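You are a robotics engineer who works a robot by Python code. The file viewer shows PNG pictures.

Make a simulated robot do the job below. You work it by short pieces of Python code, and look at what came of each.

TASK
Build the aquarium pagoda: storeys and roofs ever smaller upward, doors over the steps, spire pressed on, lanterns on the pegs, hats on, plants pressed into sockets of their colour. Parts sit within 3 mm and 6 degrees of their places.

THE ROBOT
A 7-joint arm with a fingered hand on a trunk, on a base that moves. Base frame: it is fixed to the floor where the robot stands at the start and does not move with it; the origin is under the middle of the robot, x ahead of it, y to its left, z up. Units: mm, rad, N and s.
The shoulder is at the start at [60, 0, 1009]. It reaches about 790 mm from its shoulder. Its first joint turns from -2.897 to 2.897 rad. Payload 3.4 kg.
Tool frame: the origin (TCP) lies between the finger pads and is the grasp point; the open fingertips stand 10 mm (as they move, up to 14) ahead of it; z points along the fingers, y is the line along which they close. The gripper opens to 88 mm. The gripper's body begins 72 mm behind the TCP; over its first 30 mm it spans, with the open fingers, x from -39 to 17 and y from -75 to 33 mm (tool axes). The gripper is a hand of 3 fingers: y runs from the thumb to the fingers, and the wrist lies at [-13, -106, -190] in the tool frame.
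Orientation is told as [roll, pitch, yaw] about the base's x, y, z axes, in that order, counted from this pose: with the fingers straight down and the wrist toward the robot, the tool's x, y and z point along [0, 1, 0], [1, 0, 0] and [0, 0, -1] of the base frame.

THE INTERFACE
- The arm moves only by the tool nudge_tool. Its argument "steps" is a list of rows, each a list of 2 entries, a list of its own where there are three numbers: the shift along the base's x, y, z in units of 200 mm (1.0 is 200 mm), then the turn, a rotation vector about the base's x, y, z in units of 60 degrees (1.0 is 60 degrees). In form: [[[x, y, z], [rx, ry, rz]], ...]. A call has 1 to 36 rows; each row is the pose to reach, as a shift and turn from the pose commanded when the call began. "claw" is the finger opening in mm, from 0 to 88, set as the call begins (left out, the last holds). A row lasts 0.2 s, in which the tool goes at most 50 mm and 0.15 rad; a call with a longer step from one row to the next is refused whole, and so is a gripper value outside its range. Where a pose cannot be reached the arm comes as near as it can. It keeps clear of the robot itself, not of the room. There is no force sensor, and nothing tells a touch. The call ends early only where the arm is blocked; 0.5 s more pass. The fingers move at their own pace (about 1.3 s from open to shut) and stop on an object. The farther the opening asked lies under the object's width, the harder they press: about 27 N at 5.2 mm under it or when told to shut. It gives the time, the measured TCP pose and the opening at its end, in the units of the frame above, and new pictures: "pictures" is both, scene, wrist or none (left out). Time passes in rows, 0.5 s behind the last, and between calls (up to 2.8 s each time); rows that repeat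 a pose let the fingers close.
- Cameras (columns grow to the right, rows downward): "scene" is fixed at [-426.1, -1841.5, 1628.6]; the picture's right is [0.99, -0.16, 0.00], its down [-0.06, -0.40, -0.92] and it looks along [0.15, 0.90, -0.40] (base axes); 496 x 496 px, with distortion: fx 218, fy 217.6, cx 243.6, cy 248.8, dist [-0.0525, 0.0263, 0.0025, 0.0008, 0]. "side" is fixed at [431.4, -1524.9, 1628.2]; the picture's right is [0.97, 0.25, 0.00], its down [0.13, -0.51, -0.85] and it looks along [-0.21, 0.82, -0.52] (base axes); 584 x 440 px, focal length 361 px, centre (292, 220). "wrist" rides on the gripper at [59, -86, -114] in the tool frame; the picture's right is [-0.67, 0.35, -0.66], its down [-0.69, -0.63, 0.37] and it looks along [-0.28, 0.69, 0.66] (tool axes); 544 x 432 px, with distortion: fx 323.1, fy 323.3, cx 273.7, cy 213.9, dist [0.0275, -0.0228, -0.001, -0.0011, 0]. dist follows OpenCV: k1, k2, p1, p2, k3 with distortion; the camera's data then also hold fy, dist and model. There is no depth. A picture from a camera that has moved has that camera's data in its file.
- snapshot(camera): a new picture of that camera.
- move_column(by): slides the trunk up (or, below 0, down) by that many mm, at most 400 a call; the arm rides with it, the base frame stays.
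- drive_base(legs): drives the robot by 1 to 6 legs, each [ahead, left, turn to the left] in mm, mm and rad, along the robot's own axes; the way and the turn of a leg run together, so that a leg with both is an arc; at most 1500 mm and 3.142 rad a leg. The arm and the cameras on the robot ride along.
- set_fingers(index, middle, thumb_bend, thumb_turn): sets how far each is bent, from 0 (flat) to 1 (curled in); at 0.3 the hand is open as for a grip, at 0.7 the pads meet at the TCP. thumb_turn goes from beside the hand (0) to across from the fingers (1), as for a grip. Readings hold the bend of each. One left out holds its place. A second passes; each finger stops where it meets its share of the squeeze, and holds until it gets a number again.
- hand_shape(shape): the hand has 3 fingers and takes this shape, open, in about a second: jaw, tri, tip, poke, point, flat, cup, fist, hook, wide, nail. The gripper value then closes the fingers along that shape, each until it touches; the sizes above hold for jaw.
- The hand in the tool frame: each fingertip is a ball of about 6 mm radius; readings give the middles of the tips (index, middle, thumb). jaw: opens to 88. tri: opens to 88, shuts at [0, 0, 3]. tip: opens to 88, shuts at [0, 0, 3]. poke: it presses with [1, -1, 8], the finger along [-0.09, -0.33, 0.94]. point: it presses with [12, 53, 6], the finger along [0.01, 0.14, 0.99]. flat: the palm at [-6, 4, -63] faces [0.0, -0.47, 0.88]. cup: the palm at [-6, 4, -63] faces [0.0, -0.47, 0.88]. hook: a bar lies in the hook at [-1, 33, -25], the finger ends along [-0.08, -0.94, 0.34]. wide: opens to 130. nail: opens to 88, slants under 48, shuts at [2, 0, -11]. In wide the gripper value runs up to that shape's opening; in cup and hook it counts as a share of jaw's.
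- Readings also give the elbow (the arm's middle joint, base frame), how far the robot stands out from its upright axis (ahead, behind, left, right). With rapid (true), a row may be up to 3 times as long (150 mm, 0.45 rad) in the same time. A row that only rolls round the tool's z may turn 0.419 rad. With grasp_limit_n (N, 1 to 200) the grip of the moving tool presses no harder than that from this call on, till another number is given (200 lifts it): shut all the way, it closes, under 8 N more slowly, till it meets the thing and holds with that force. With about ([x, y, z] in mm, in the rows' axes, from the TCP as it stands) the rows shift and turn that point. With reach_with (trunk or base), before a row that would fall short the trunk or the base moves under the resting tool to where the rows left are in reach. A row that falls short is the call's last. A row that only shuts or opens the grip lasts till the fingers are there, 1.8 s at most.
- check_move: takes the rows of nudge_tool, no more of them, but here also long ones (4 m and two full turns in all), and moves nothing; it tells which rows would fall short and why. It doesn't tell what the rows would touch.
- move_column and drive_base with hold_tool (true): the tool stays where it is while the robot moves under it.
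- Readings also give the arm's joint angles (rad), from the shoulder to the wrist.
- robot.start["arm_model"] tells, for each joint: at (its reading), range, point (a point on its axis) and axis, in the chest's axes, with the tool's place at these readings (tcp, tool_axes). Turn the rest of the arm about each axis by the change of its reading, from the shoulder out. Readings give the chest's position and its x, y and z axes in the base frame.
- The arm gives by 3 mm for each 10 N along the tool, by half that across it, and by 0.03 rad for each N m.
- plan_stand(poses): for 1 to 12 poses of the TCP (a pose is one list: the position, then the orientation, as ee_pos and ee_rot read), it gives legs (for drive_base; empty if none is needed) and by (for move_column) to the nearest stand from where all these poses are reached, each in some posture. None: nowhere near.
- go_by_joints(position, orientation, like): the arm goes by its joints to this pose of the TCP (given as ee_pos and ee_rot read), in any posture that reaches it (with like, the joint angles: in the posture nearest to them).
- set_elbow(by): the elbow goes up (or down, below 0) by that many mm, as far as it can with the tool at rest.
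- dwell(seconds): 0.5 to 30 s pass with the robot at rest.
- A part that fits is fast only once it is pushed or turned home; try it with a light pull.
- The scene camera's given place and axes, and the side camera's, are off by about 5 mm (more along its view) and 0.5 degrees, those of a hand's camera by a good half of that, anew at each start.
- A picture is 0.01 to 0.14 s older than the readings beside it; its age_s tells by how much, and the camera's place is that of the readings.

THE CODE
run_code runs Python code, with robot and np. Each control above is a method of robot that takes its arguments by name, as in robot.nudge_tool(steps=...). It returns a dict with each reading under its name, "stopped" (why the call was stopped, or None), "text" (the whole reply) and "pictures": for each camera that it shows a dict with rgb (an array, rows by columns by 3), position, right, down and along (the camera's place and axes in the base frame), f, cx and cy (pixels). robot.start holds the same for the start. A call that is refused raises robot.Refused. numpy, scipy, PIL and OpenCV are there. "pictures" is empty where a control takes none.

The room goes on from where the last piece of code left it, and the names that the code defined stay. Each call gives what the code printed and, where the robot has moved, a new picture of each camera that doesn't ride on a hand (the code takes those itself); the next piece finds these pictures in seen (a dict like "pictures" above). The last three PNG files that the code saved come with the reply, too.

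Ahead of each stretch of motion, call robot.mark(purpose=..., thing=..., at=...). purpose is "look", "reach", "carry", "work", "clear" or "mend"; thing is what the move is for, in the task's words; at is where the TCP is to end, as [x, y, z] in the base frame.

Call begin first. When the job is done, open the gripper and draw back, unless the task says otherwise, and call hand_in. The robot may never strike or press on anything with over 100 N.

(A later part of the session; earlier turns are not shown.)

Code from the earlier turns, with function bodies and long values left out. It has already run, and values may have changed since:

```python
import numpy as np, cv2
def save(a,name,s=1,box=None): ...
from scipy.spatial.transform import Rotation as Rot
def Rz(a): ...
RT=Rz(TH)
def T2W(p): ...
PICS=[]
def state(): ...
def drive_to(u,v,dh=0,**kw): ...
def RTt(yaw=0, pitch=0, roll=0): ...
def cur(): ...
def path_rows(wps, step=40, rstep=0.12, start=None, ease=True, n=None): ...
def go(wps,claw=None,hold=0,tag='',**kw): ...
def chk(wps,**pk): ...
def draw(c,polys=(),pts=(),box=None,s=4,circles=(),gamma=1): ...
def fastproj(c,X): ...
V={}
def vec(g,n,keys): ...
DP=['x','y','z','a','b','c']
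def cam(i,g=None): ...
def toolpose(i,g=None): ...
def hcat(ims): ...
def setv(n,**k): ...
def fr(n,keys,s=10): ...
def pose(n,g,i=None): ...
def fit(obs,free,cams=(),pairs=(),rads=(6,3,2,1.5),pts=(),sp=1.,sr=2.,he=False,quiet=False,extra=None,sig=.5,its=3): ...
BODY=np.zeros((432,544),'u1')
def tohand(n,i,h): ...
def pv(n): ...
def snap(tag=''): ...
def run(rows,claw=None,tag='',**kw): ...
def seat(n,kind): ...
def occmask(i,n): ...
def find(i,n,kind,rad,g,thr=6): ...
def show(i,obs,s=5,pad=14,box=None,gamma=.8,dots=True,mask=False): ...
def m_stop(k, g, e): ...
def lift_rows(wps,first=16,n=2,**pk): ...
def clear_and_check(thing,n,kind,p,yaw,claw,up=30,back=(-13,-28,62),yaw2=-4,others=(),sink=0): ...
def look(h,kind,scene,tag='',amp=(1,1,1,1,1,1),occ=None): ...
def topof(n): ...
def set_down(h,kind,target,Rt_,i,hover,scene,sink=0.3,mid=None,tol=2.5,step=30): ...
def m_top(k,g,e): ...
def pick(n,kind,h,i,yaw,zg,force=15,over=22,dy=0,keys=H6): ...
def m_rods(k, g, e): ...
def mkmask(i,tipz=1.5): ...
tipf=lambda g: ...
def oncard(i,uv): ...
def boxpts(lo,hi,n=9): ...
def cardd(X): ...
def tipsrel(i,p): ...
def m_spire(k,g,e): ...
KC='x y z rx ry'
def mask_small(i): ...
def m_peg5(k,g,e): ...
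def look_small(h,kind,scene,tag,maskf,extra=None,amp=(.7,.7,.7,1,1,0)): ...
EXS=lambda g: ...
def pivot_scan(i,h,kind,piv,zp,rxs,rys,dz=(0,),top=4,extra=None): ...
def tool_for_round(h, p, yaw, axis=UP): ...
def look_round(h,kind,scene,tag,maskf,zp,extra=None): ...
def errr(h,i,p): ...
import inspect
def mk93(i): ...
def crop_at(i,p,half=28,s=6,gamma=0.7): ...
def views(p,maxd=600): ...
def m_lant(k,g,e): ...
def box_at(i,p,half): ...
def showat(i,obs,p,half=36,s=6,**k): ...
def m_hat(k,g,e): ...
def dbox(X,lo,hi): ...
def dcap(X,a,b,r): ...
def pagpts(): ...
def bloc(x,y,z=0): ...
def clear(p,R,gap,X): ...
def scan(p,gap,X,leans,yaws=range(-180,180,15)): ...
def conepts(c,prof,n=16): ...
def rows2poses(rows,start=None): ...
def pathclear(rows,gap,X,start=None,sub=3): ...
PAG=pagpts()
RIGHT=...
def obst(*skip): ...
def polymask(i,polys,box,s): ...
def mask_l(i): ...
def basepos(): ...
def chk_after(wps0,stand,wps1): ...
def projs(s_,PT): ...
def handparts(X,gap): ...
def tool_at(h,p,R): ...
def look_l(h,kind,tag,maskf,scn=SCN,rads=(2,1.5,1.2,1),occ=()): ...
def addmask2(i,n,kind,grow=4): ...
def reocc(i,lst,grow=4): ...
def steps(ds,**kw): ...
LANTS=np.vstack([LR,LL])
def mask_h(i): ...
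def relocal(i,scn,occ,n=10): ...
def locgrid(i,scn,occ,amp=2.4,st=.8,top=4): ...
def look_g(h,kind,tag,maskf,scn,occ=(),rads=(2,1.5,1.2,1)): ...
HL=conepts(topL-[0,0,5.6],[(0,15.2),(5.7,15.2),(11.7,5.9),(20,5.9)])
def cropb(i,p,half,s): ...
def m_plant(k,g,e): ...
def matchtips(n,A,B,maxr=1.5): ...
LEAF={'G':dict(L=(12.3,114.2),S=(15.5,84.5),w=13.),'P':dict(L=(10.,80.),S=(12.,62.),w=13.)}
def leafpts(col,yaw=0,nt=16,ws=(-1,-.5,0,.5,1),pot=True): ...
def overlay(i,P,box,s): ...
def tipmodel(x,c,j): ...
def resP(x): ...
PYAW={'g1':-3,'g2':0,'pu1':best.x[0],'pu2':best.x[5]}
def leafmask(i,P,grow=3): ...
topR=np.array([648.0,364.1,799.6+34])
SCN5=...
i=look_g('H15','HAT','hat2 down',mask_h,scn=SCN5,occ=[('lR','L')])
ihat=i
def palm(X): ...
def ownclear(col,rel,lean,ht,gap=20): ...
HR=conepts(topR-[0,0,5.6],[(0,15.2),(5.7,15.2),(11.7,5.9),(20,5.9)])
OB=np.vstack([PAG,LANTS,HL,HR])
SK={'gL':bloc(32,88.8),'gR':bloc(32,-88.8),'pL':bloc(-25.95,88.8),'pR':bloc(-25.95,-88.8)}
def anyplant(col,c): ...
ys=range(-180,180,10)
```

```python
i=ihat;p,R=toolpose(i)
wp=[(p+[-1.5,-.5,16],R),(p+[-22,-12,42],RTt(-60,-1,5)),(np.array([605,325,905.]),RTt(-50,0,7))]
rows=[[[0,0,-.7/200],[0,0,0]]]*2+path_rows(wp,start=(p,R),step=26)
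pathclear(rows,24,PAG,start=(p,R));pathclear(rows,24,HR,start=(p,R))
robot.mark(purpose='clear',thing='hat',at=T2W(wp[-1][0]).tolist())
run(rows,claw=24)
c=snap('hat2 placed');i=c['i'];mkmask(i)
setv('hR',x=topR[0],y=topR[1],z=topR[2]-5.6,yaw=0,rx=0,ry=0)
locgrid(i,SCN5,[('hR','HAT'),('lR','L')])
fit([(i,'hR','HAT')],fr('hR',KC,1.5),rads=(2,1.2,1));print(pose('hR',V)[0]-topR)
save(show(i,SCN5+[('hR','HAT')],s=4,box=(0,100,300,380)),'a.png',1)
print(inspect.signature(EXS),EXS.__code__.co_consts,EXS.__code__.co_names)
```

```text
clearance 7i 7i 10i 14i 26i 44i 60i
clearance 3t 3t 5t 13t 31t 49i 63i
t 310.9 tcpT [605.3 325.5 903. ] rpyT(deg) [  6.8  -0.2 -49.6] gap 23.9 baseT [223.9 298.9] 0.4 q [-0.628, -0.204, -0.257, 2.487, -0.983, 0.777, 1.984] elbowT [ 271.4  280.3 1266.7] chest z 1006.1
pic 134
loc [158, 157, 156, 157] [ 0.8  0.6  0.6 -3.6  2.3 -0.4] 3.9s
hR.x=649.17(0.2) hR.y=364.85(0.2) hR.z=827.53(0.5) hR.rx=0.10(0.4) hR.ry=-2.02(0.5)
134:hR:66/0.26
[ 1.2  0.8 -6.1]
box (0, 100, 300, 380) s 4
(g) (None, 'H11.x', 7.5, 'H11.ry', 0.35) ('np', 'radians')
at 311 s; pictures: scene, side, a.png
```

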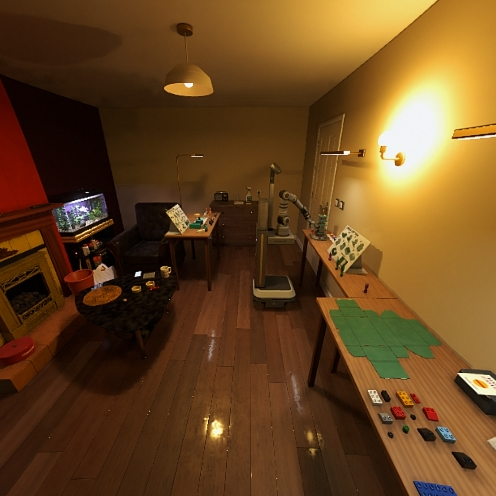

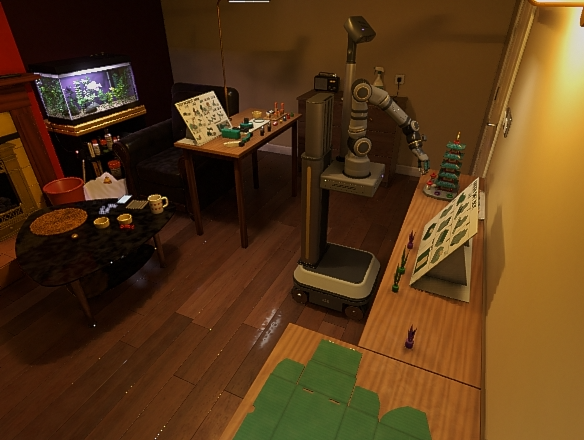

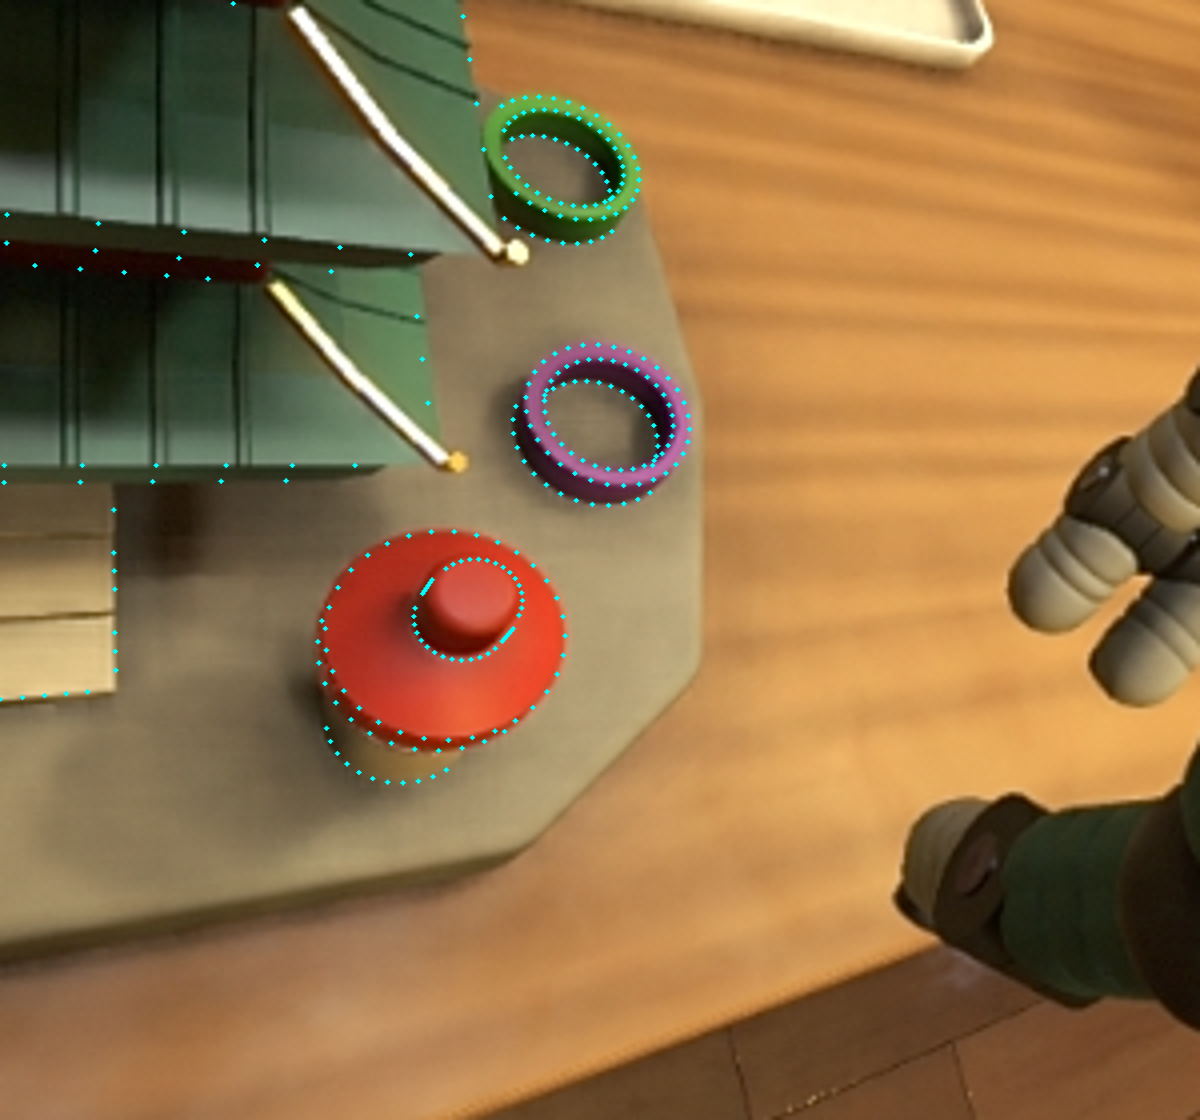

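```python
setv('hR',rx=0,ry=0,z=828);fit([(i,'hR','HAT')],fr('hR','x y',1.5),rads=(2,1.2,1))
def handfine(X,gap):
    D=handparts(X,gap);D.pop('body');D['palm']=palm(X);D['wr']=dcap(X,(-13,-48,-112),(-13,-68,-139),30);return D
def fineclear(rows,gap,X,start=None,sub=3):
    P=[start if start is not None else cur()]+rows2poses(rows,start);out=[]
    for (a,Ra),(b,Rb) in zip(P[:-1],P[1:]):
        w=Rot.from_matrix(Rb@Ra.T).as_rotvec();o=[]
        for t in np.arange(1,sub+1)/sub:
            D=handfine((X-(a+(b-a)*t))@(Rot.from_rotvec(w*t).as_matrix()@Ra),gap);o.append(min((v.min(),k) for k,v in D.items()))
        out.append(min(o))
    print('fine clearance',' '.join('%.0f%s'%(c,k[0]) for c,k in out));return min(out)
RIGHT.pop('h2',None)
def graspat(c,R,hthumb,xoff=-1.):
    # thumb ball centre at height hthumb; pot axis passes through the tool point (xoff,0,2.7)
    return np.array(c)+[0,0,hthumb+xoff*R[2,0]]-R@np.array([xoff,0,2.7])
pp=pose('pu1',V)[0];Rg=RTt(-24,0,22);tgt=graspat(pp,Rg,17.5);print(tgt)
hov=tgt-Rg@np.array([14,0,30])
wp=[(np.array([600,150,915.]),RTt(-38,0,14)),(np.array([612,-120,925.]),RTt(-26,0,21)),(tgt-Rg@np.array([26,0,80]),Rg),(hov,Rg)]
rows=path_rows(wp,step=46)
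pathclear(rows,36,np.vstack([OB,obst('pu1')]));fineclear(rows,36,RIGHT['pu1'])
r2=path_rows([(tgt,Rg)],start=(hov,Rg),n=4);pathclear(r2,36,obst('pu1'),start=(hov,Rg));fineclear(r2,36,RIGHT['pu1'],start=(hov,Rg))
Rp=RTt(-3,0,19);tp=graspat(SK['pR'],Rp,17.5)
chk(wp+[(tgt,Rg),(tgt+[0,0,100],Rg),(np.array([620,200,900.]),Rp),(tp+[0,0,30],Rp),(tp,Rp)]);
```

```text
hR.x=649.12(0.0) hR.y=365.19(0.0)
134:hR:76/0.18
[ 642.3 -169.9  801.6]
clearance 71t 89t 104c 133c 132m 113i 103i 101i 100i 98i 94i 84i 53b 40i 29i
fine clearance 418m 375m 332m 290m 248m 206p 164p 125p 94p 67m 48m 36m 32i 24i 15i
clearance 25i 19i 12i 9i
fine clearance 13i 9t 5t 5t
would fall short: row 2, 3, 4, 5, 15 (row 2: joint 4 at its end (1 is at the shoulder); short by 16.0 mm and 0.017 rad; another posture of the arm reaches the last pose; with reach_with the robot looks for a place from which the rows are in reach)
fingertips at the last pose, as now bent (base frame): [[759.0, 199.0, 819.0], [756.0, 184.0, 814.0], [722.0, 202.0, 817.0]]
at 311 s; pictures: scene, side
```

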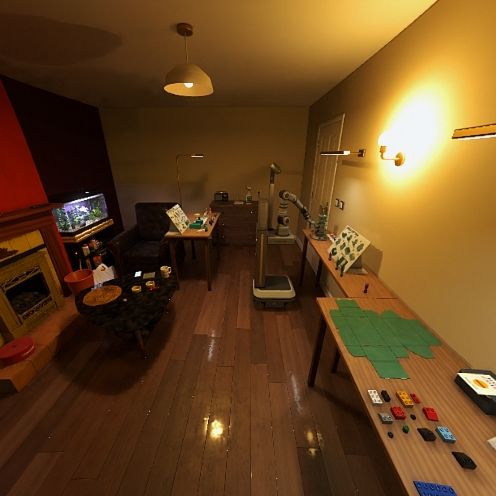

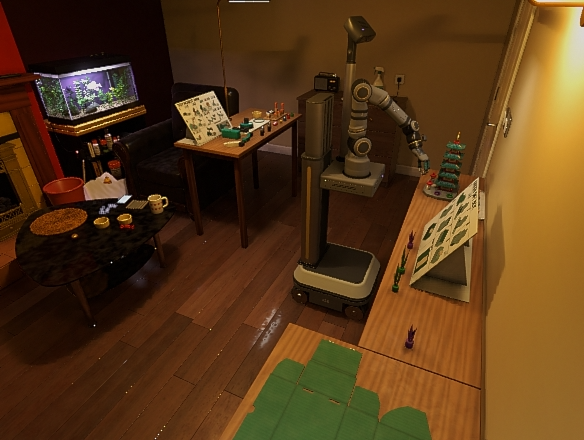

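```python
wp=[(np.array([630,250,910.]),RTt(-48,0,8)),(np.array([650,100,920.]),RTt(-38,0,14)),(np.array([625,-130,925.]),RTt(-26,0,21)),(tgt-Rg@np.array([26,0,80]),Rg),(hov,Rg)]
rows=path_rows(wp,step=46)
m=pathclear(rows,36,np.vstack([OB,obst('pu1')]));m2=fineclear(rows,36,RIGHT['pu1'])
r=chk(wp,step=46)
chk(wp+[(tgt,Rg),(tgt+[0,0,100],Rg),(np.array([680,200,890.]),Rp),(tp+[0,0,30],Rp),(tp,Rp)]);
```

```text
clearance 69t 61c 64c 88c 101m 78i 67i 68i 73i 79i 83i 79i 54b 40i 29i
fine clearance 419m 377m 335m 293p 250p 208p 166p 129p 99m 68m 49m 38m 34i 24i 15i
would fall short: row 13 (row 13: joint 2 at its end (1 is at the shoulder); short by 14.0 mm and 0.0 rad; another posture of the arm reaches the last pose; with reach_with the robot looks for a place from which the rows are in reach)
fingertips at the last pose, as now bent (base frame): [[605.0, -304.0, 824.0], [598.0, -316.0, 818.0], [572.0, -288.0, 822.0]]
would fall short: row 15 (row 15: joint 2 at its end (1 is at the shoulder); short by 19.0 mm and 0.0 rad; another posture of the arm reaches the last pose; with reach_with the robot looks for a place from which the rows are in reach)
fingertips at the last pose, as now bent (base frame): [[759.0, 199.0, 819.0], [756.0, 184.0, 814.0], [722.0, 202.0, 817.0]]
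at 311 s; pictures: scene, side
```

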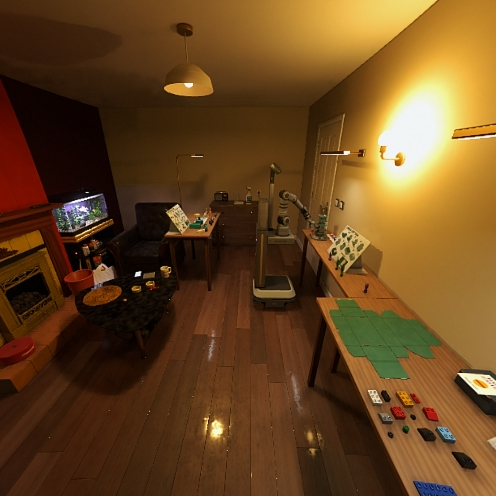

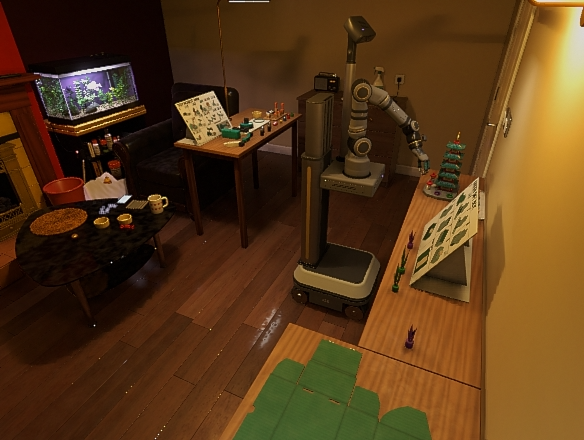

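```python
for stand in((195,30),(195,-30)):
    d=np.r_[np.array(stand,float)-basepos()[:2],0];s0=cur()[0]+d;print(stand,s0)
    wp=[((s0+tgt-Rg@np.array([26,0,80]))/2+[15,0,25],RTt(-36,0,15)),(tgt-Rg@np.array([26,0,80]),Rg),(hov,Rg)]
    chk_after([],stand,wp+[(tgt,Rg),(tgt+[0,0,50],Rg),(np.array([650,20,870.]),RTt(-15,0,21)),(np.array([680,220,870.]),Rp),(tp+[0,0,30],Rp),(tp,Rp)])
```

```text
(195, 30) [576.4  56.7 903. ]
every row is in reach
fingertips at the last pose, as now bent (base frame): [[835.0, 459.0, 819.0], [832.0, 444.0, 814.0], [798.0, 462.0, 817.0]]
(195, -30) [576.4  -3.3 903. ]
every row is in reach
fingertips at the last pose, as now bent (base frame): [[845.0, 518.0, 819.0], [843.0, 503.0, 814.0], [809.0, 521.0, 817.0]]
at 311 s; pictures: scene, side
```

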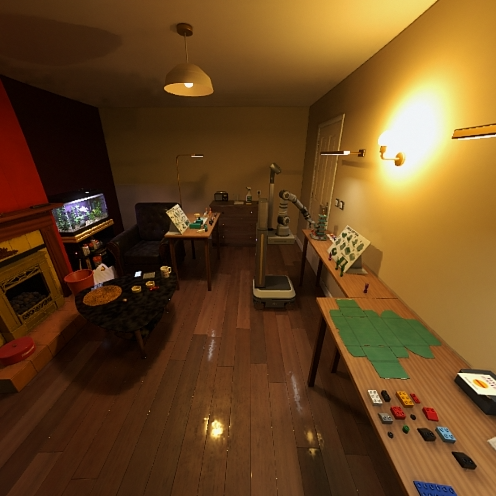

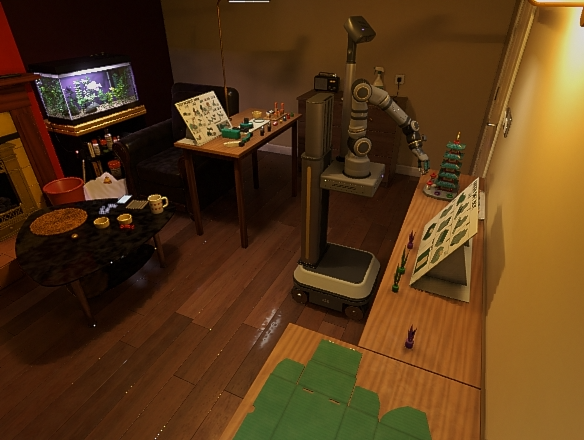

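```python
robot.mark(purpose='reach',thing='purple plant',at=T2W(tgt).tolist())
drive_to(195,30);state()
c=snap('to purple1');i=c['i'];mkmask(i)
wp=[(np.array([600,-110,915.]),RTt(-34,0,16)),(tgt-Rg@np.array([30,0,95])+[-8,0,5],Rg),(tgt-Rg@np.array([22,0,60]),Rg),(hov,Rg)]
rows=path_rows(wp,step=42)
m=pathclear(rows,36,np.vstack([OB,obst('pu1')]));m2=fineclear(rows,36,RIGHT['pu1'])
r=chk(wp,step=42)
if m[0]>15 and m2[0]>10 and 'every row' in r['text']:
    go(wp,step=42,claw=36)
    c=snap('purple1 hover');i=c['i'];mkmask(i)
    fit([(i,'pu1','PL')],{},cams=[i],rads=(4,3,2,1.2,1))
    print(vec(V,'c%d'%i,DP));tipsrel(i,pose('pu1',V)[0])
    save(np.array(overlay(i,pose('pu1',V)[0]+leafpts('P',PYAW['pu1'],ws=(-1,1),pot=False),(100,130,400,400),4)),'b.png',1)
    save(show(i,[('pu1','PL')],s=4,box=(100,130,400,400)),'a.png',1)
```

```text
t 312.9 tcpT [576.8  55.6 903.4] rpyT(deg) [  6.6  -0.2 -49.6] gap 23.9 baseT [202.   22.8] 0.2 q [-0.63, -0.202, -0.257, 2.487, -0.981, 0.778, 1.984] elbowT [ 247.9    8.9 1268. ] chest z 1006.1
pic 135
clearance 118i 114i 109i 105i 101i 96i 75m 46b 39i 29i
fine clearance 163p 126p 94p 69m 46m 38m 38i 42i 21i 15i
every row is in reach
fingertips at the last pose, as now bent (base frame): [[607.0, -306.0, 823.0], [599.0, -319.0, 817.0], [574.0, -290.0, 821.0]]
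t 315.3 tcpT [ 633.3 -192.7  823. ] rpyT(deg) [ 22.1   0.2 -24.1] gap 35.1 baseT [201.9  23. ] 0.2 q [-1.297, -0.963, -1.923, 2.072, -1.007, 0.29, 0.44] elbowT [ 227.7 -195.3 1145.4] chest z 1006.4
["joints allow a turn about the tool's z of: [3.142, -2.967]"]
pic 136

136:pu1:38/0.07
[ 0.8 -0.9 -0.3 -0.4 -0.5 -0.2]
tips rel. to the part (ahead,left,up) [[25.7, -19.0, 42.9], [25.3, -32.6, 36.6], [-23.3, -24.2, 40.6]] tcp [  1.  -25.4  43.3]
box (100, 130, 400, 400) s 4
at 315 s; pictures: scene, side, b.png, a.png
```

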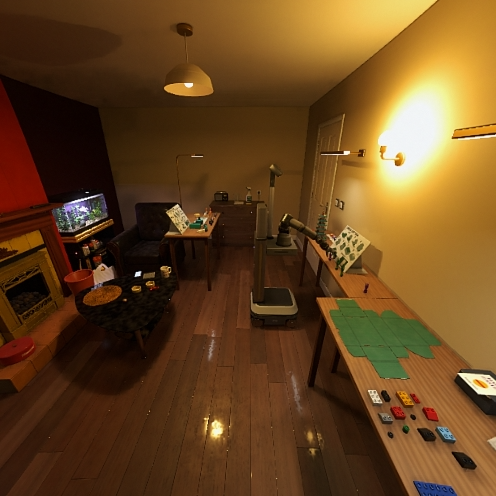

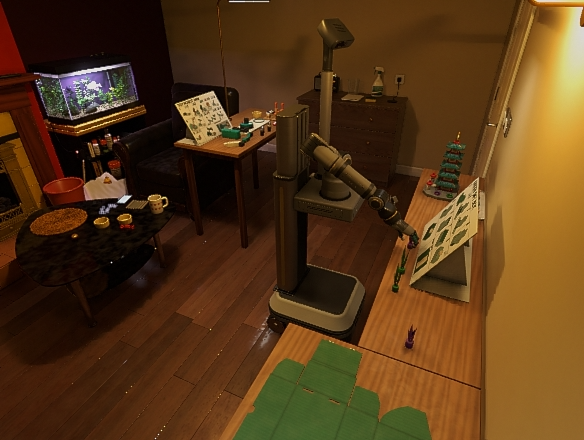

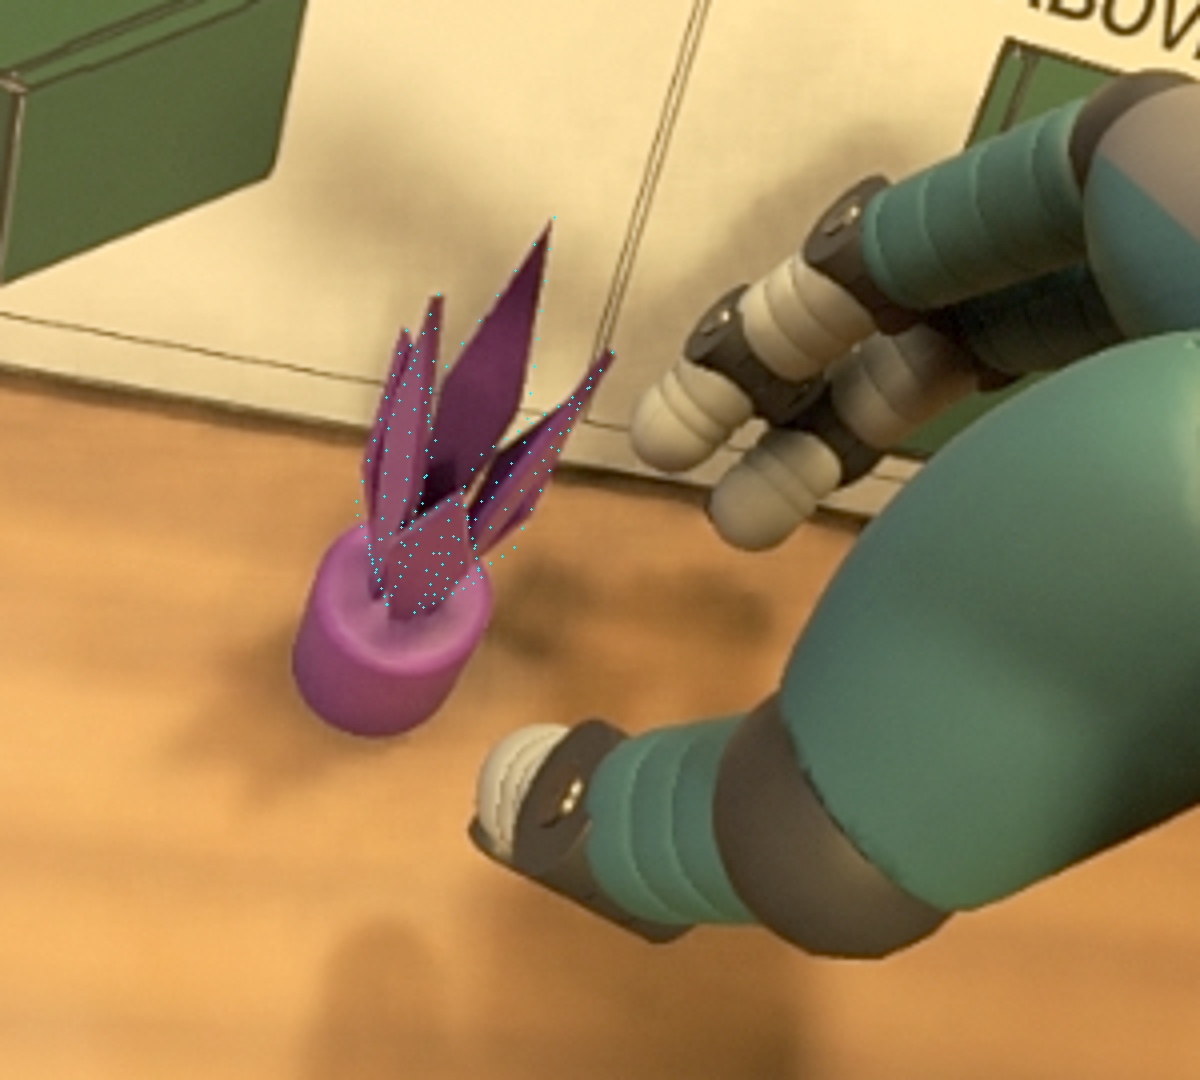

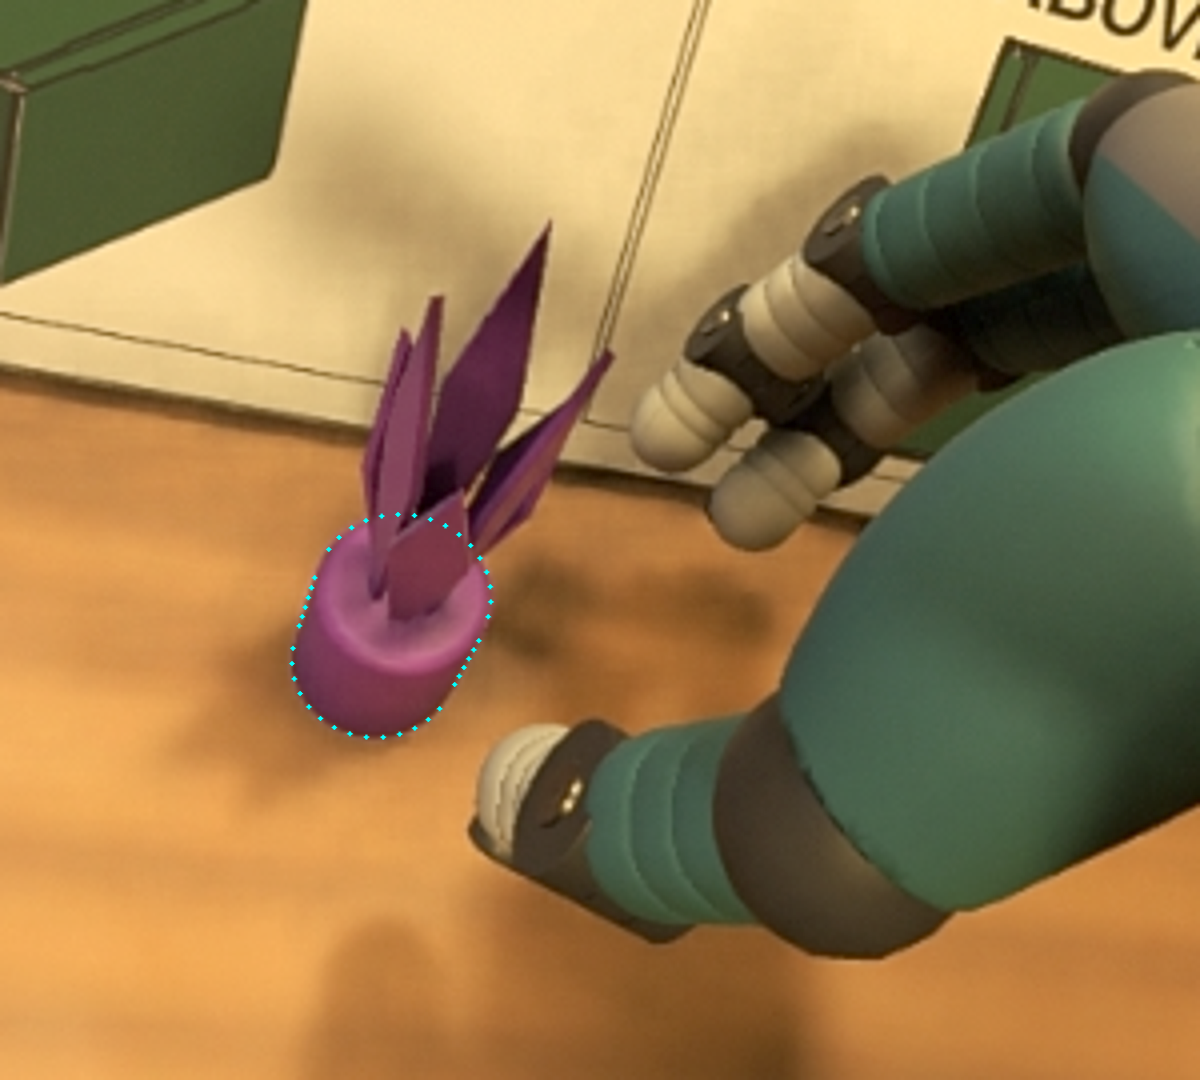

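```python
tgt=graspat(pp,Rg,17.6)
go([(tgt-Rg@np.array([5,0,13]),Rg),(tgt,Rg)],start=toolpose(i),n=4,claw=33)
c=snap('purple1 at');i=c['i'];mkmask(i)
fit([(i,'pu1','PL')],{},cams=[i],rads=(3,2,1.2,1))
print(vec(V,'c%d'%i,DP));tipsrel(i,pose('pu1',V)[0])
save(np.array(overlay(i,pose('pu1',V)[0]+leafpts('P',PYAW['pu1'],ws=(-1,1),pot=False),(170,150,400,360),5)),'b.png',1)
save(show(i,[('pu1','PL')],s=5,box=(170,150,400,360)),'a.png',1)
```

```text
t 316.6 tcpT [ 642.2 -170.   802. ] rpyT(deg) [ 22.1   0.1 -24.1] gap 34.7 baseT [201.9  23. ] 0.2 q [-1.459, -0.867, -2.087, 2.103, -1.047, 0.124, 0.574] elbowT [ 266.2 -182.4 1162.6] chest z 1006.4
["joints allow a turn about the tool's z of: [0.349, -3.142]"]
pic 137

137:pu1:24/0.13
[-0.6 -0.   0.4  0.3  0.1 -0.1]
tips rel. to the part (ahead,left,up) [[23.1, 5.1, 18.5], [25.3, -7.9, 12.4], [-22.0, 0.3, 17.5]] tcp [ 1.6 -0.4 19.2]
box (170, 150, 400, 360) s 5
at 317 s; pictures: scene, side, b.png, a.png
```

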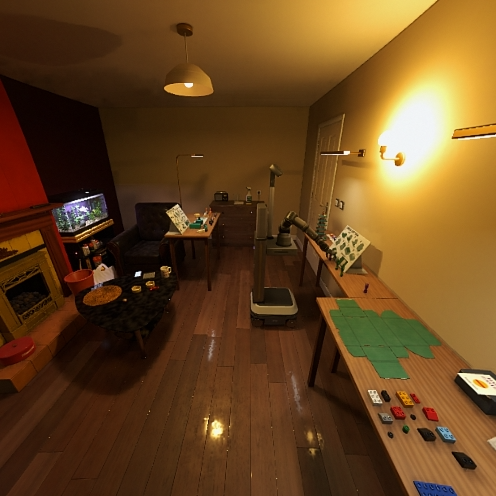

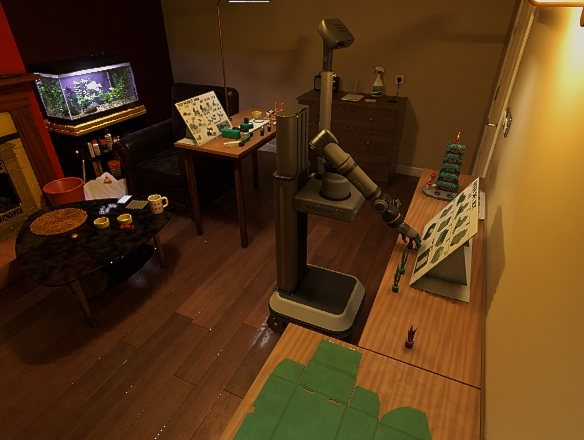

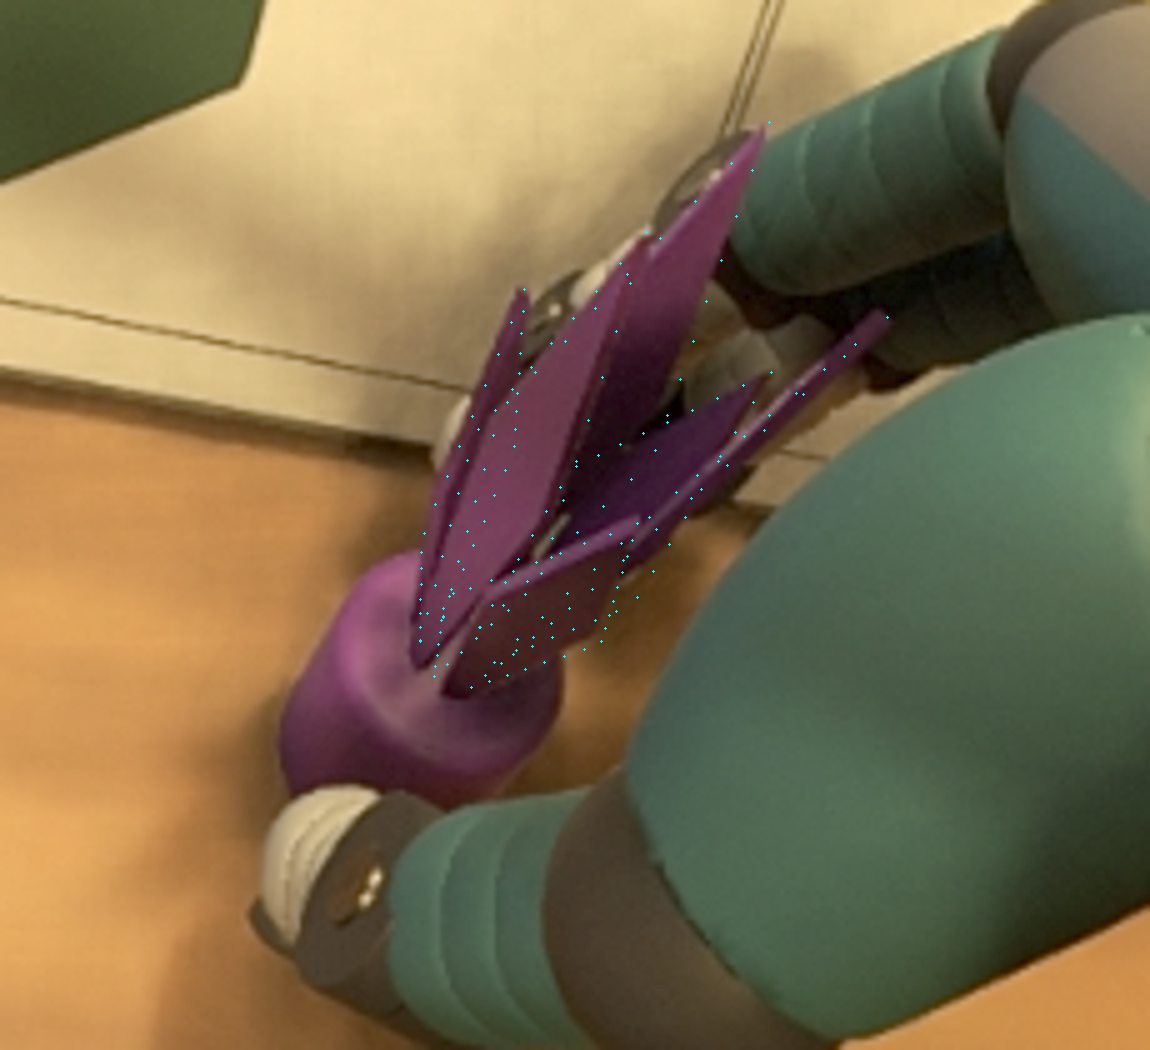

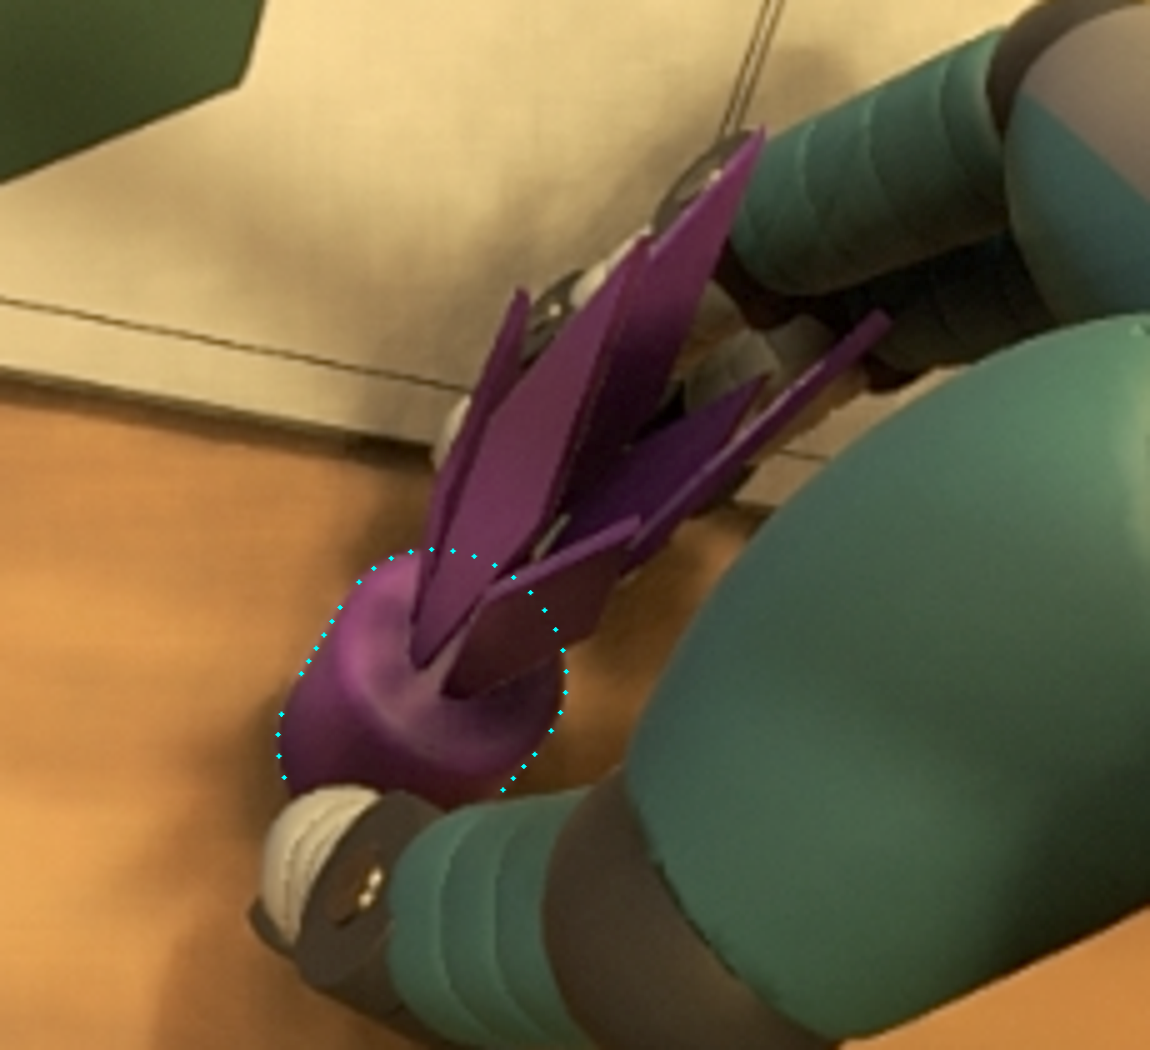

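```python
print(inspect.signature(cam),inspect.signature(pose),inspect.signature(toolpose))
def tips3(col):
    d=LEAF[col];return np.array([[(d['L'] if j%2==0 else d['S'])[0]*np.cos(j*np.pi/3),(d['L'] if j%2==0 else d['S'])[0]*np.sin(j*np.pi/3),(d['L'] if j%2==0 else d['S'])[1]] for j in range(6)])
def tipextra(i,n,col,T,sig=.5):
    T=np.array(T,float)
    def pr(g):
        q,Rq=pose(n,g,i);return fastproj(cam(i,g),q+tips3(col)@Rq.T)
    idx=np.linalg.norm(pr(V)[:,None]-T[None],axis=2).argmin(0);print('tips',idx,(pr(V)[idx]-T).round(1).tolist())
    return lambda g:((pr(g)[idx]-T)/sig).ravel()
for n in PYAW: V[n+'.yaw']=float(PYAW[n])
def px(pts,box,s): return np.array(pts,float)/s+np.array(box[:2])-.5
T137=px([(522,290),(648,236),(765,127),(768,374),(885,314),(640,519)],(170,150),5)
ex=tipextra(i,'pu1','P',T137)
fit([(i,'pu1','PL')],fr('pu1','yaw',3),cams=[i],rads=(1.5,1.2,1),extra=ex)
print((ex(V)*.5).round(1),vec(V,'c%d'%i,DP));tipsrel(i,pose('pu1',V)[0])
```

```text
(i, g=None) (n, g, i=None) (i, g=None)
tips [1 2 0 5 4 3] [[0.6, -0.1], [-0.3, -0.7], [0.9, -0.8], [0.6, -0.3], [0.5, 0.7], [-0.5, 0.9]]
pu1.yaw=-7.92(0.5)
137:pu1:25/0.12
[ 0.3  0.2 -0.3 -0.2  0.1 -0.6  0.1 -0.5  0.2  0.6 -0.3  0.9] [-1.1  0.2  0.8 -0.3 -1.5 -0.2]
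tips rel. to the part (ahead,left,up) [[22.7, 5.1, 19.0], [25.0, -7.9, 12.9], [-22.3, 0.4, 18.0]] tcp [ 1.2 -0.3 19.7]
at 317 s; pictures: none, as the robot has not moved
```

```python
ia=i
d=np.array([0,0,.4])+Rz(np.radians(-24))@np.array([-.8,.4,0])
row=[(RT@d/200).tolist(),[0,0,0]]
r=run([row]*5,claw=14,grasp_limit_n=2);print(r['fingertips'],r['bend'])
c=snap('purple1 gripped');i=c['i']
tohand('pu1',ia,'H16');print(pv('H16'))
save(hcat([draw(PICS[k],box=(200,160,370,340),s=5,gamma=.7) for k in (ia,i)]),'a.png',1)
```

```text
t 318.5 tcpT [ 641.3 -169.8  801.7] rpyT(deg) [ 22.1   0.2 -24.1] gap 18.2 baseT [201.9  23. ] 0.2 q [-1.456, -0.862, -2.084, 2.108, -1.045, 0.124, 0.574] elbowT [ 264.  -182.4 1165. ] chest z 1006.4
[[6.0, 13.2, 3.7], [-9.3, 14.4, 3.0], [0.1, -15.6, 1.9]] [0.63, 0.63, 0.61, 1.0]
pic 138
H16.x=-1.16 H16.y=-7.08 H16.z=-18.38 H16.rx=-22.09 H16.ry=-0.18 H16.yaw=16.24
at 319 s; pictures: scene, side, a.png
```

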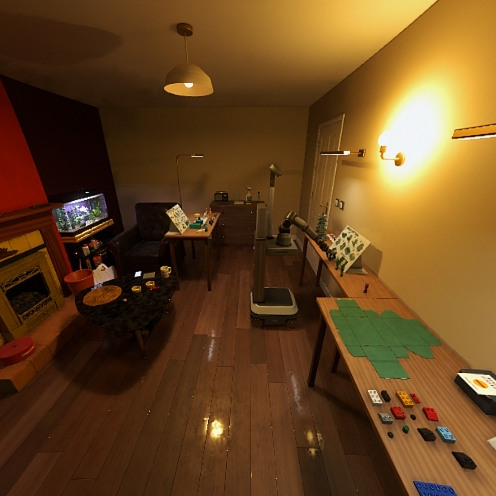

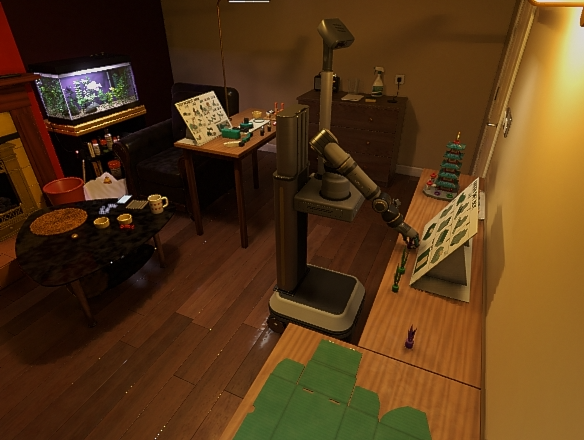

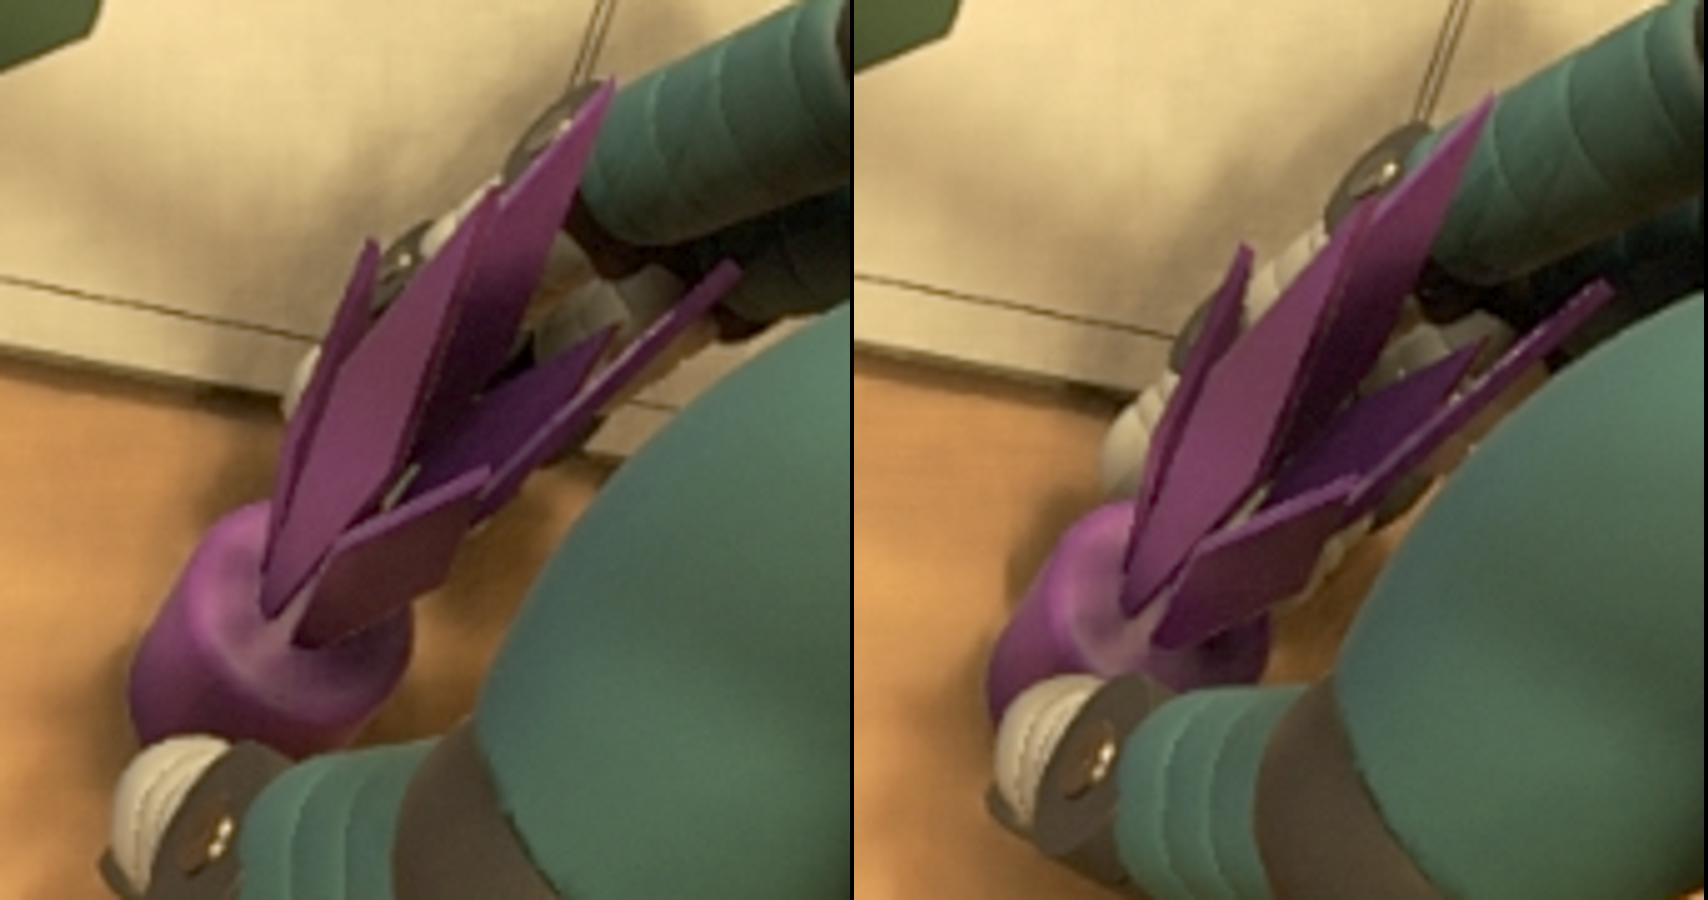

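```python
def colmask(i,col):
    a=PICS[i]['rgb'].astype(float)+2;r,g,b=a[...,0],a[...,1],a[...,2]
    if col=='P': s=np.log(np.sqrt(r*b)/g)-.12
    else: s=np.minimum(np.log(g/r)-.10,np.log(g/b)-.62)
    return s
def autotips(i,n,col,win=7,lat=4.5):
    s=cv2.resize(colmask(i,col).astype('f4'),None,fx=4,fy=4,interpolation=cv2.INTER_CUBIC)>0
    q,Rq=pose(n,V,i);t3=tips3(col);b3=t3*[.75,.75,0]+np.c_[np.zeros((6,2)),t3[:,2]-15]
    u=fastproj(cam(i),q+t3@Rq.T);ub=fastproj(cam(i),q+b3@Rq.T);out={}
    ys,xs=np.nonzero(s);Pp=np.c_[xs,ys]/4+.125-.5
    for j in range(6):
        d=u[j]-ub[j]
        if np.linalg.norm(d)<6 or not(4<u[j,0]<540 and 4<u[j,1]<428): continue
        d/=np.linalg.norm(d);a=(Pp-u[j])@d;l=(Pp-u[j])@[-d[1],d[0]];k=(abs(a)<win+3)&(abs(l)<lat)
        if k.sum()<20: continue
        m=a[k].max()
        if abs(m)>win: continue
        kk=k&(a>m-1.5);lm=l[kk].mean()
        if l[kk].max()-l[kk].min()>7.5 or abs(lm)>lat-1.2: continue
        out[j]=u[j]+d*m+np.array([-d[1],d[0]])*lm
    return out
def tipex2(i,n,col,T,sig=.7):
    js=sorted(T);U=np.array([T[j] for j in js]).reshape(-1,2)
    def f(g):
        if not js: return np.zeros(1)
        q,Rq=pose(n,g,i);return ((fastproj(cam(i,g),q+tips3(col)[js]@Rq.T)-U)/sig).ravel()
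    return f
def showplant(i,n,col,T,box,s=5,obs=()):
    im=np.array(show(i,[(n,'PL')]+list(obs),s=s,box=box)).copy();q,Rq=pose(n,V,i);u=fastproj(cam(i),q+tips3(col)@Rq.T)
    for a in u: cv2.circle(im,(int((a[0]-box[0]+.5)*s),int((a[1]-box[1]+.5)*s)),3,(0,255,255),-1)
    for a in T.values(): cv2.circle(im,(int((a[0]-box[0]+.5)*s),int((a[1]-box[1]+.5)*s)),6,(255,255,0),1)
    return im
def mask_p(i,col):
    mkmask(i);m=np.zeros((432,544),'u1')
    c=PICS[i];ft=np.array(c['read']['fingertips']);tp_,Rt=toolpose(i);u=fastproj(cam(i),tp_+(ft+[0,0,.5])@Rt.T)
    a=np.linspace(0,6.28,20);cir=lambda p,r:np.c_[p[0]+r*np.cos(a),p[1]+r*np.sin(a)]
    cv2.fillConvexPoly(m,cv2.convexHull(np.vstack([cir(u[2],15),cir(u[2]+[16,2],19),cir((305,325),30)]).astype('f4')).astype('i4'),255)
    c['mask']=BODY|m
    c['handmask']=mkmask(i).copy()|c['mask'];c['mask']=BODY|m
def holdfit(i,h,col,gripc=None,T=None):
    mask_p(i,col);PICS[i]['occ']={}
    for it in range(2):
        TT=T if T is not None else autotips(i,h,col)
        f=tipex2(i,h,col,TT)
        def ex(g):
            r=list(f(g))
            if gripc is not None:
                q=np.array([g[h+'.x'],g[h+'.y'],g[h+'.z']]);a=Rot.from_rotvec(np.radians([g[h+'.rx'],g[h+'.ry'],0])).as_matrix()[:,2]
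                c=q+a*(-2.7-q[2])/a[2];r+=[(c[0]-gripc[0])/.5,(c[1]-gripc[1])/.7]
            return np.array(r)
        fit([(i,h,'PL')],{**fr(h,'x y z',1.5),**fr(h,'rx ry yaw',4)},rads=(2,1.5,1.2) if it==0 else(1.2,1),extra=ex,quiet=it==0)
    print('tips',sorted(TT),(f(V)*.7).round(1));return TT
T138=dict(zip((1,0,4,3),px([(392,245),(640,93),(754,284),(502,476)],(200,160),5)));T138[5]=px([(628,341)],(200,160),5)[0]
holdfit(i,'H16','P',gripc=(-.7,-1.2),T=T138)
robot.mark(purpose='carry',thing='purple plant',at=T2W(tp).tolist())
steps([(0,0,5),(-1,0,14),(-4,3,28)])
c=snap('purple1 lifted');i=c['i']
T=holdfit(i,'H16','P',gripc=(-.7,-1.2))
save(showplant(i,'H16','P',T,(190,150,390,345)),'a.png',1)
```

```text
H16.x=-0.44(0.3) H16.y=-7.54(0.2) H16.z=-19.52(0.4) H16.rx=-20.74(0.1) H16.ry=0.31(0.3) H16.yaw=14.14(0.7)
138:H16:21/0.23
tips [0, 1, 3, 4, 5] [ 0.  -0.3  0.5  0.3 -0.5  0.6 -0.4  0.   0.8 -1. ]
t 319.6 tcpT [ 638.6 -164.6  828.8] rpyT(deg) [ 22.    0.2 -24.1] gap 18.2 baseT [201.9  23. ] 0.2 q [-1.36, -0.84, -1.957, 2.14, -1.0, 0.199, 0.553] elbowT [ 248.7 -174.  1170.6] chest z 1006.4
[[6.0, 13.2, 3.7], [-9.3, 14.4, 3.0], [0.1, -15.6, 1.9]]
pic 139
H16.x=-0.34(0.3) H16.y=-7.41(0.2) H16.z=-19.16(0.4) H16.rx=-20.04(0.2) H16.ry=0.75(0.4) H16.yaw=20.79(1.2)
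139:H16:19/0.23
tips [0, 1, 4] [ 0.1 -1.9  0.7  0.9 -0.8  0.8]
box (190, 150, 390, 345) s 5
at 320 s; pictures: scene, side, a.png
```

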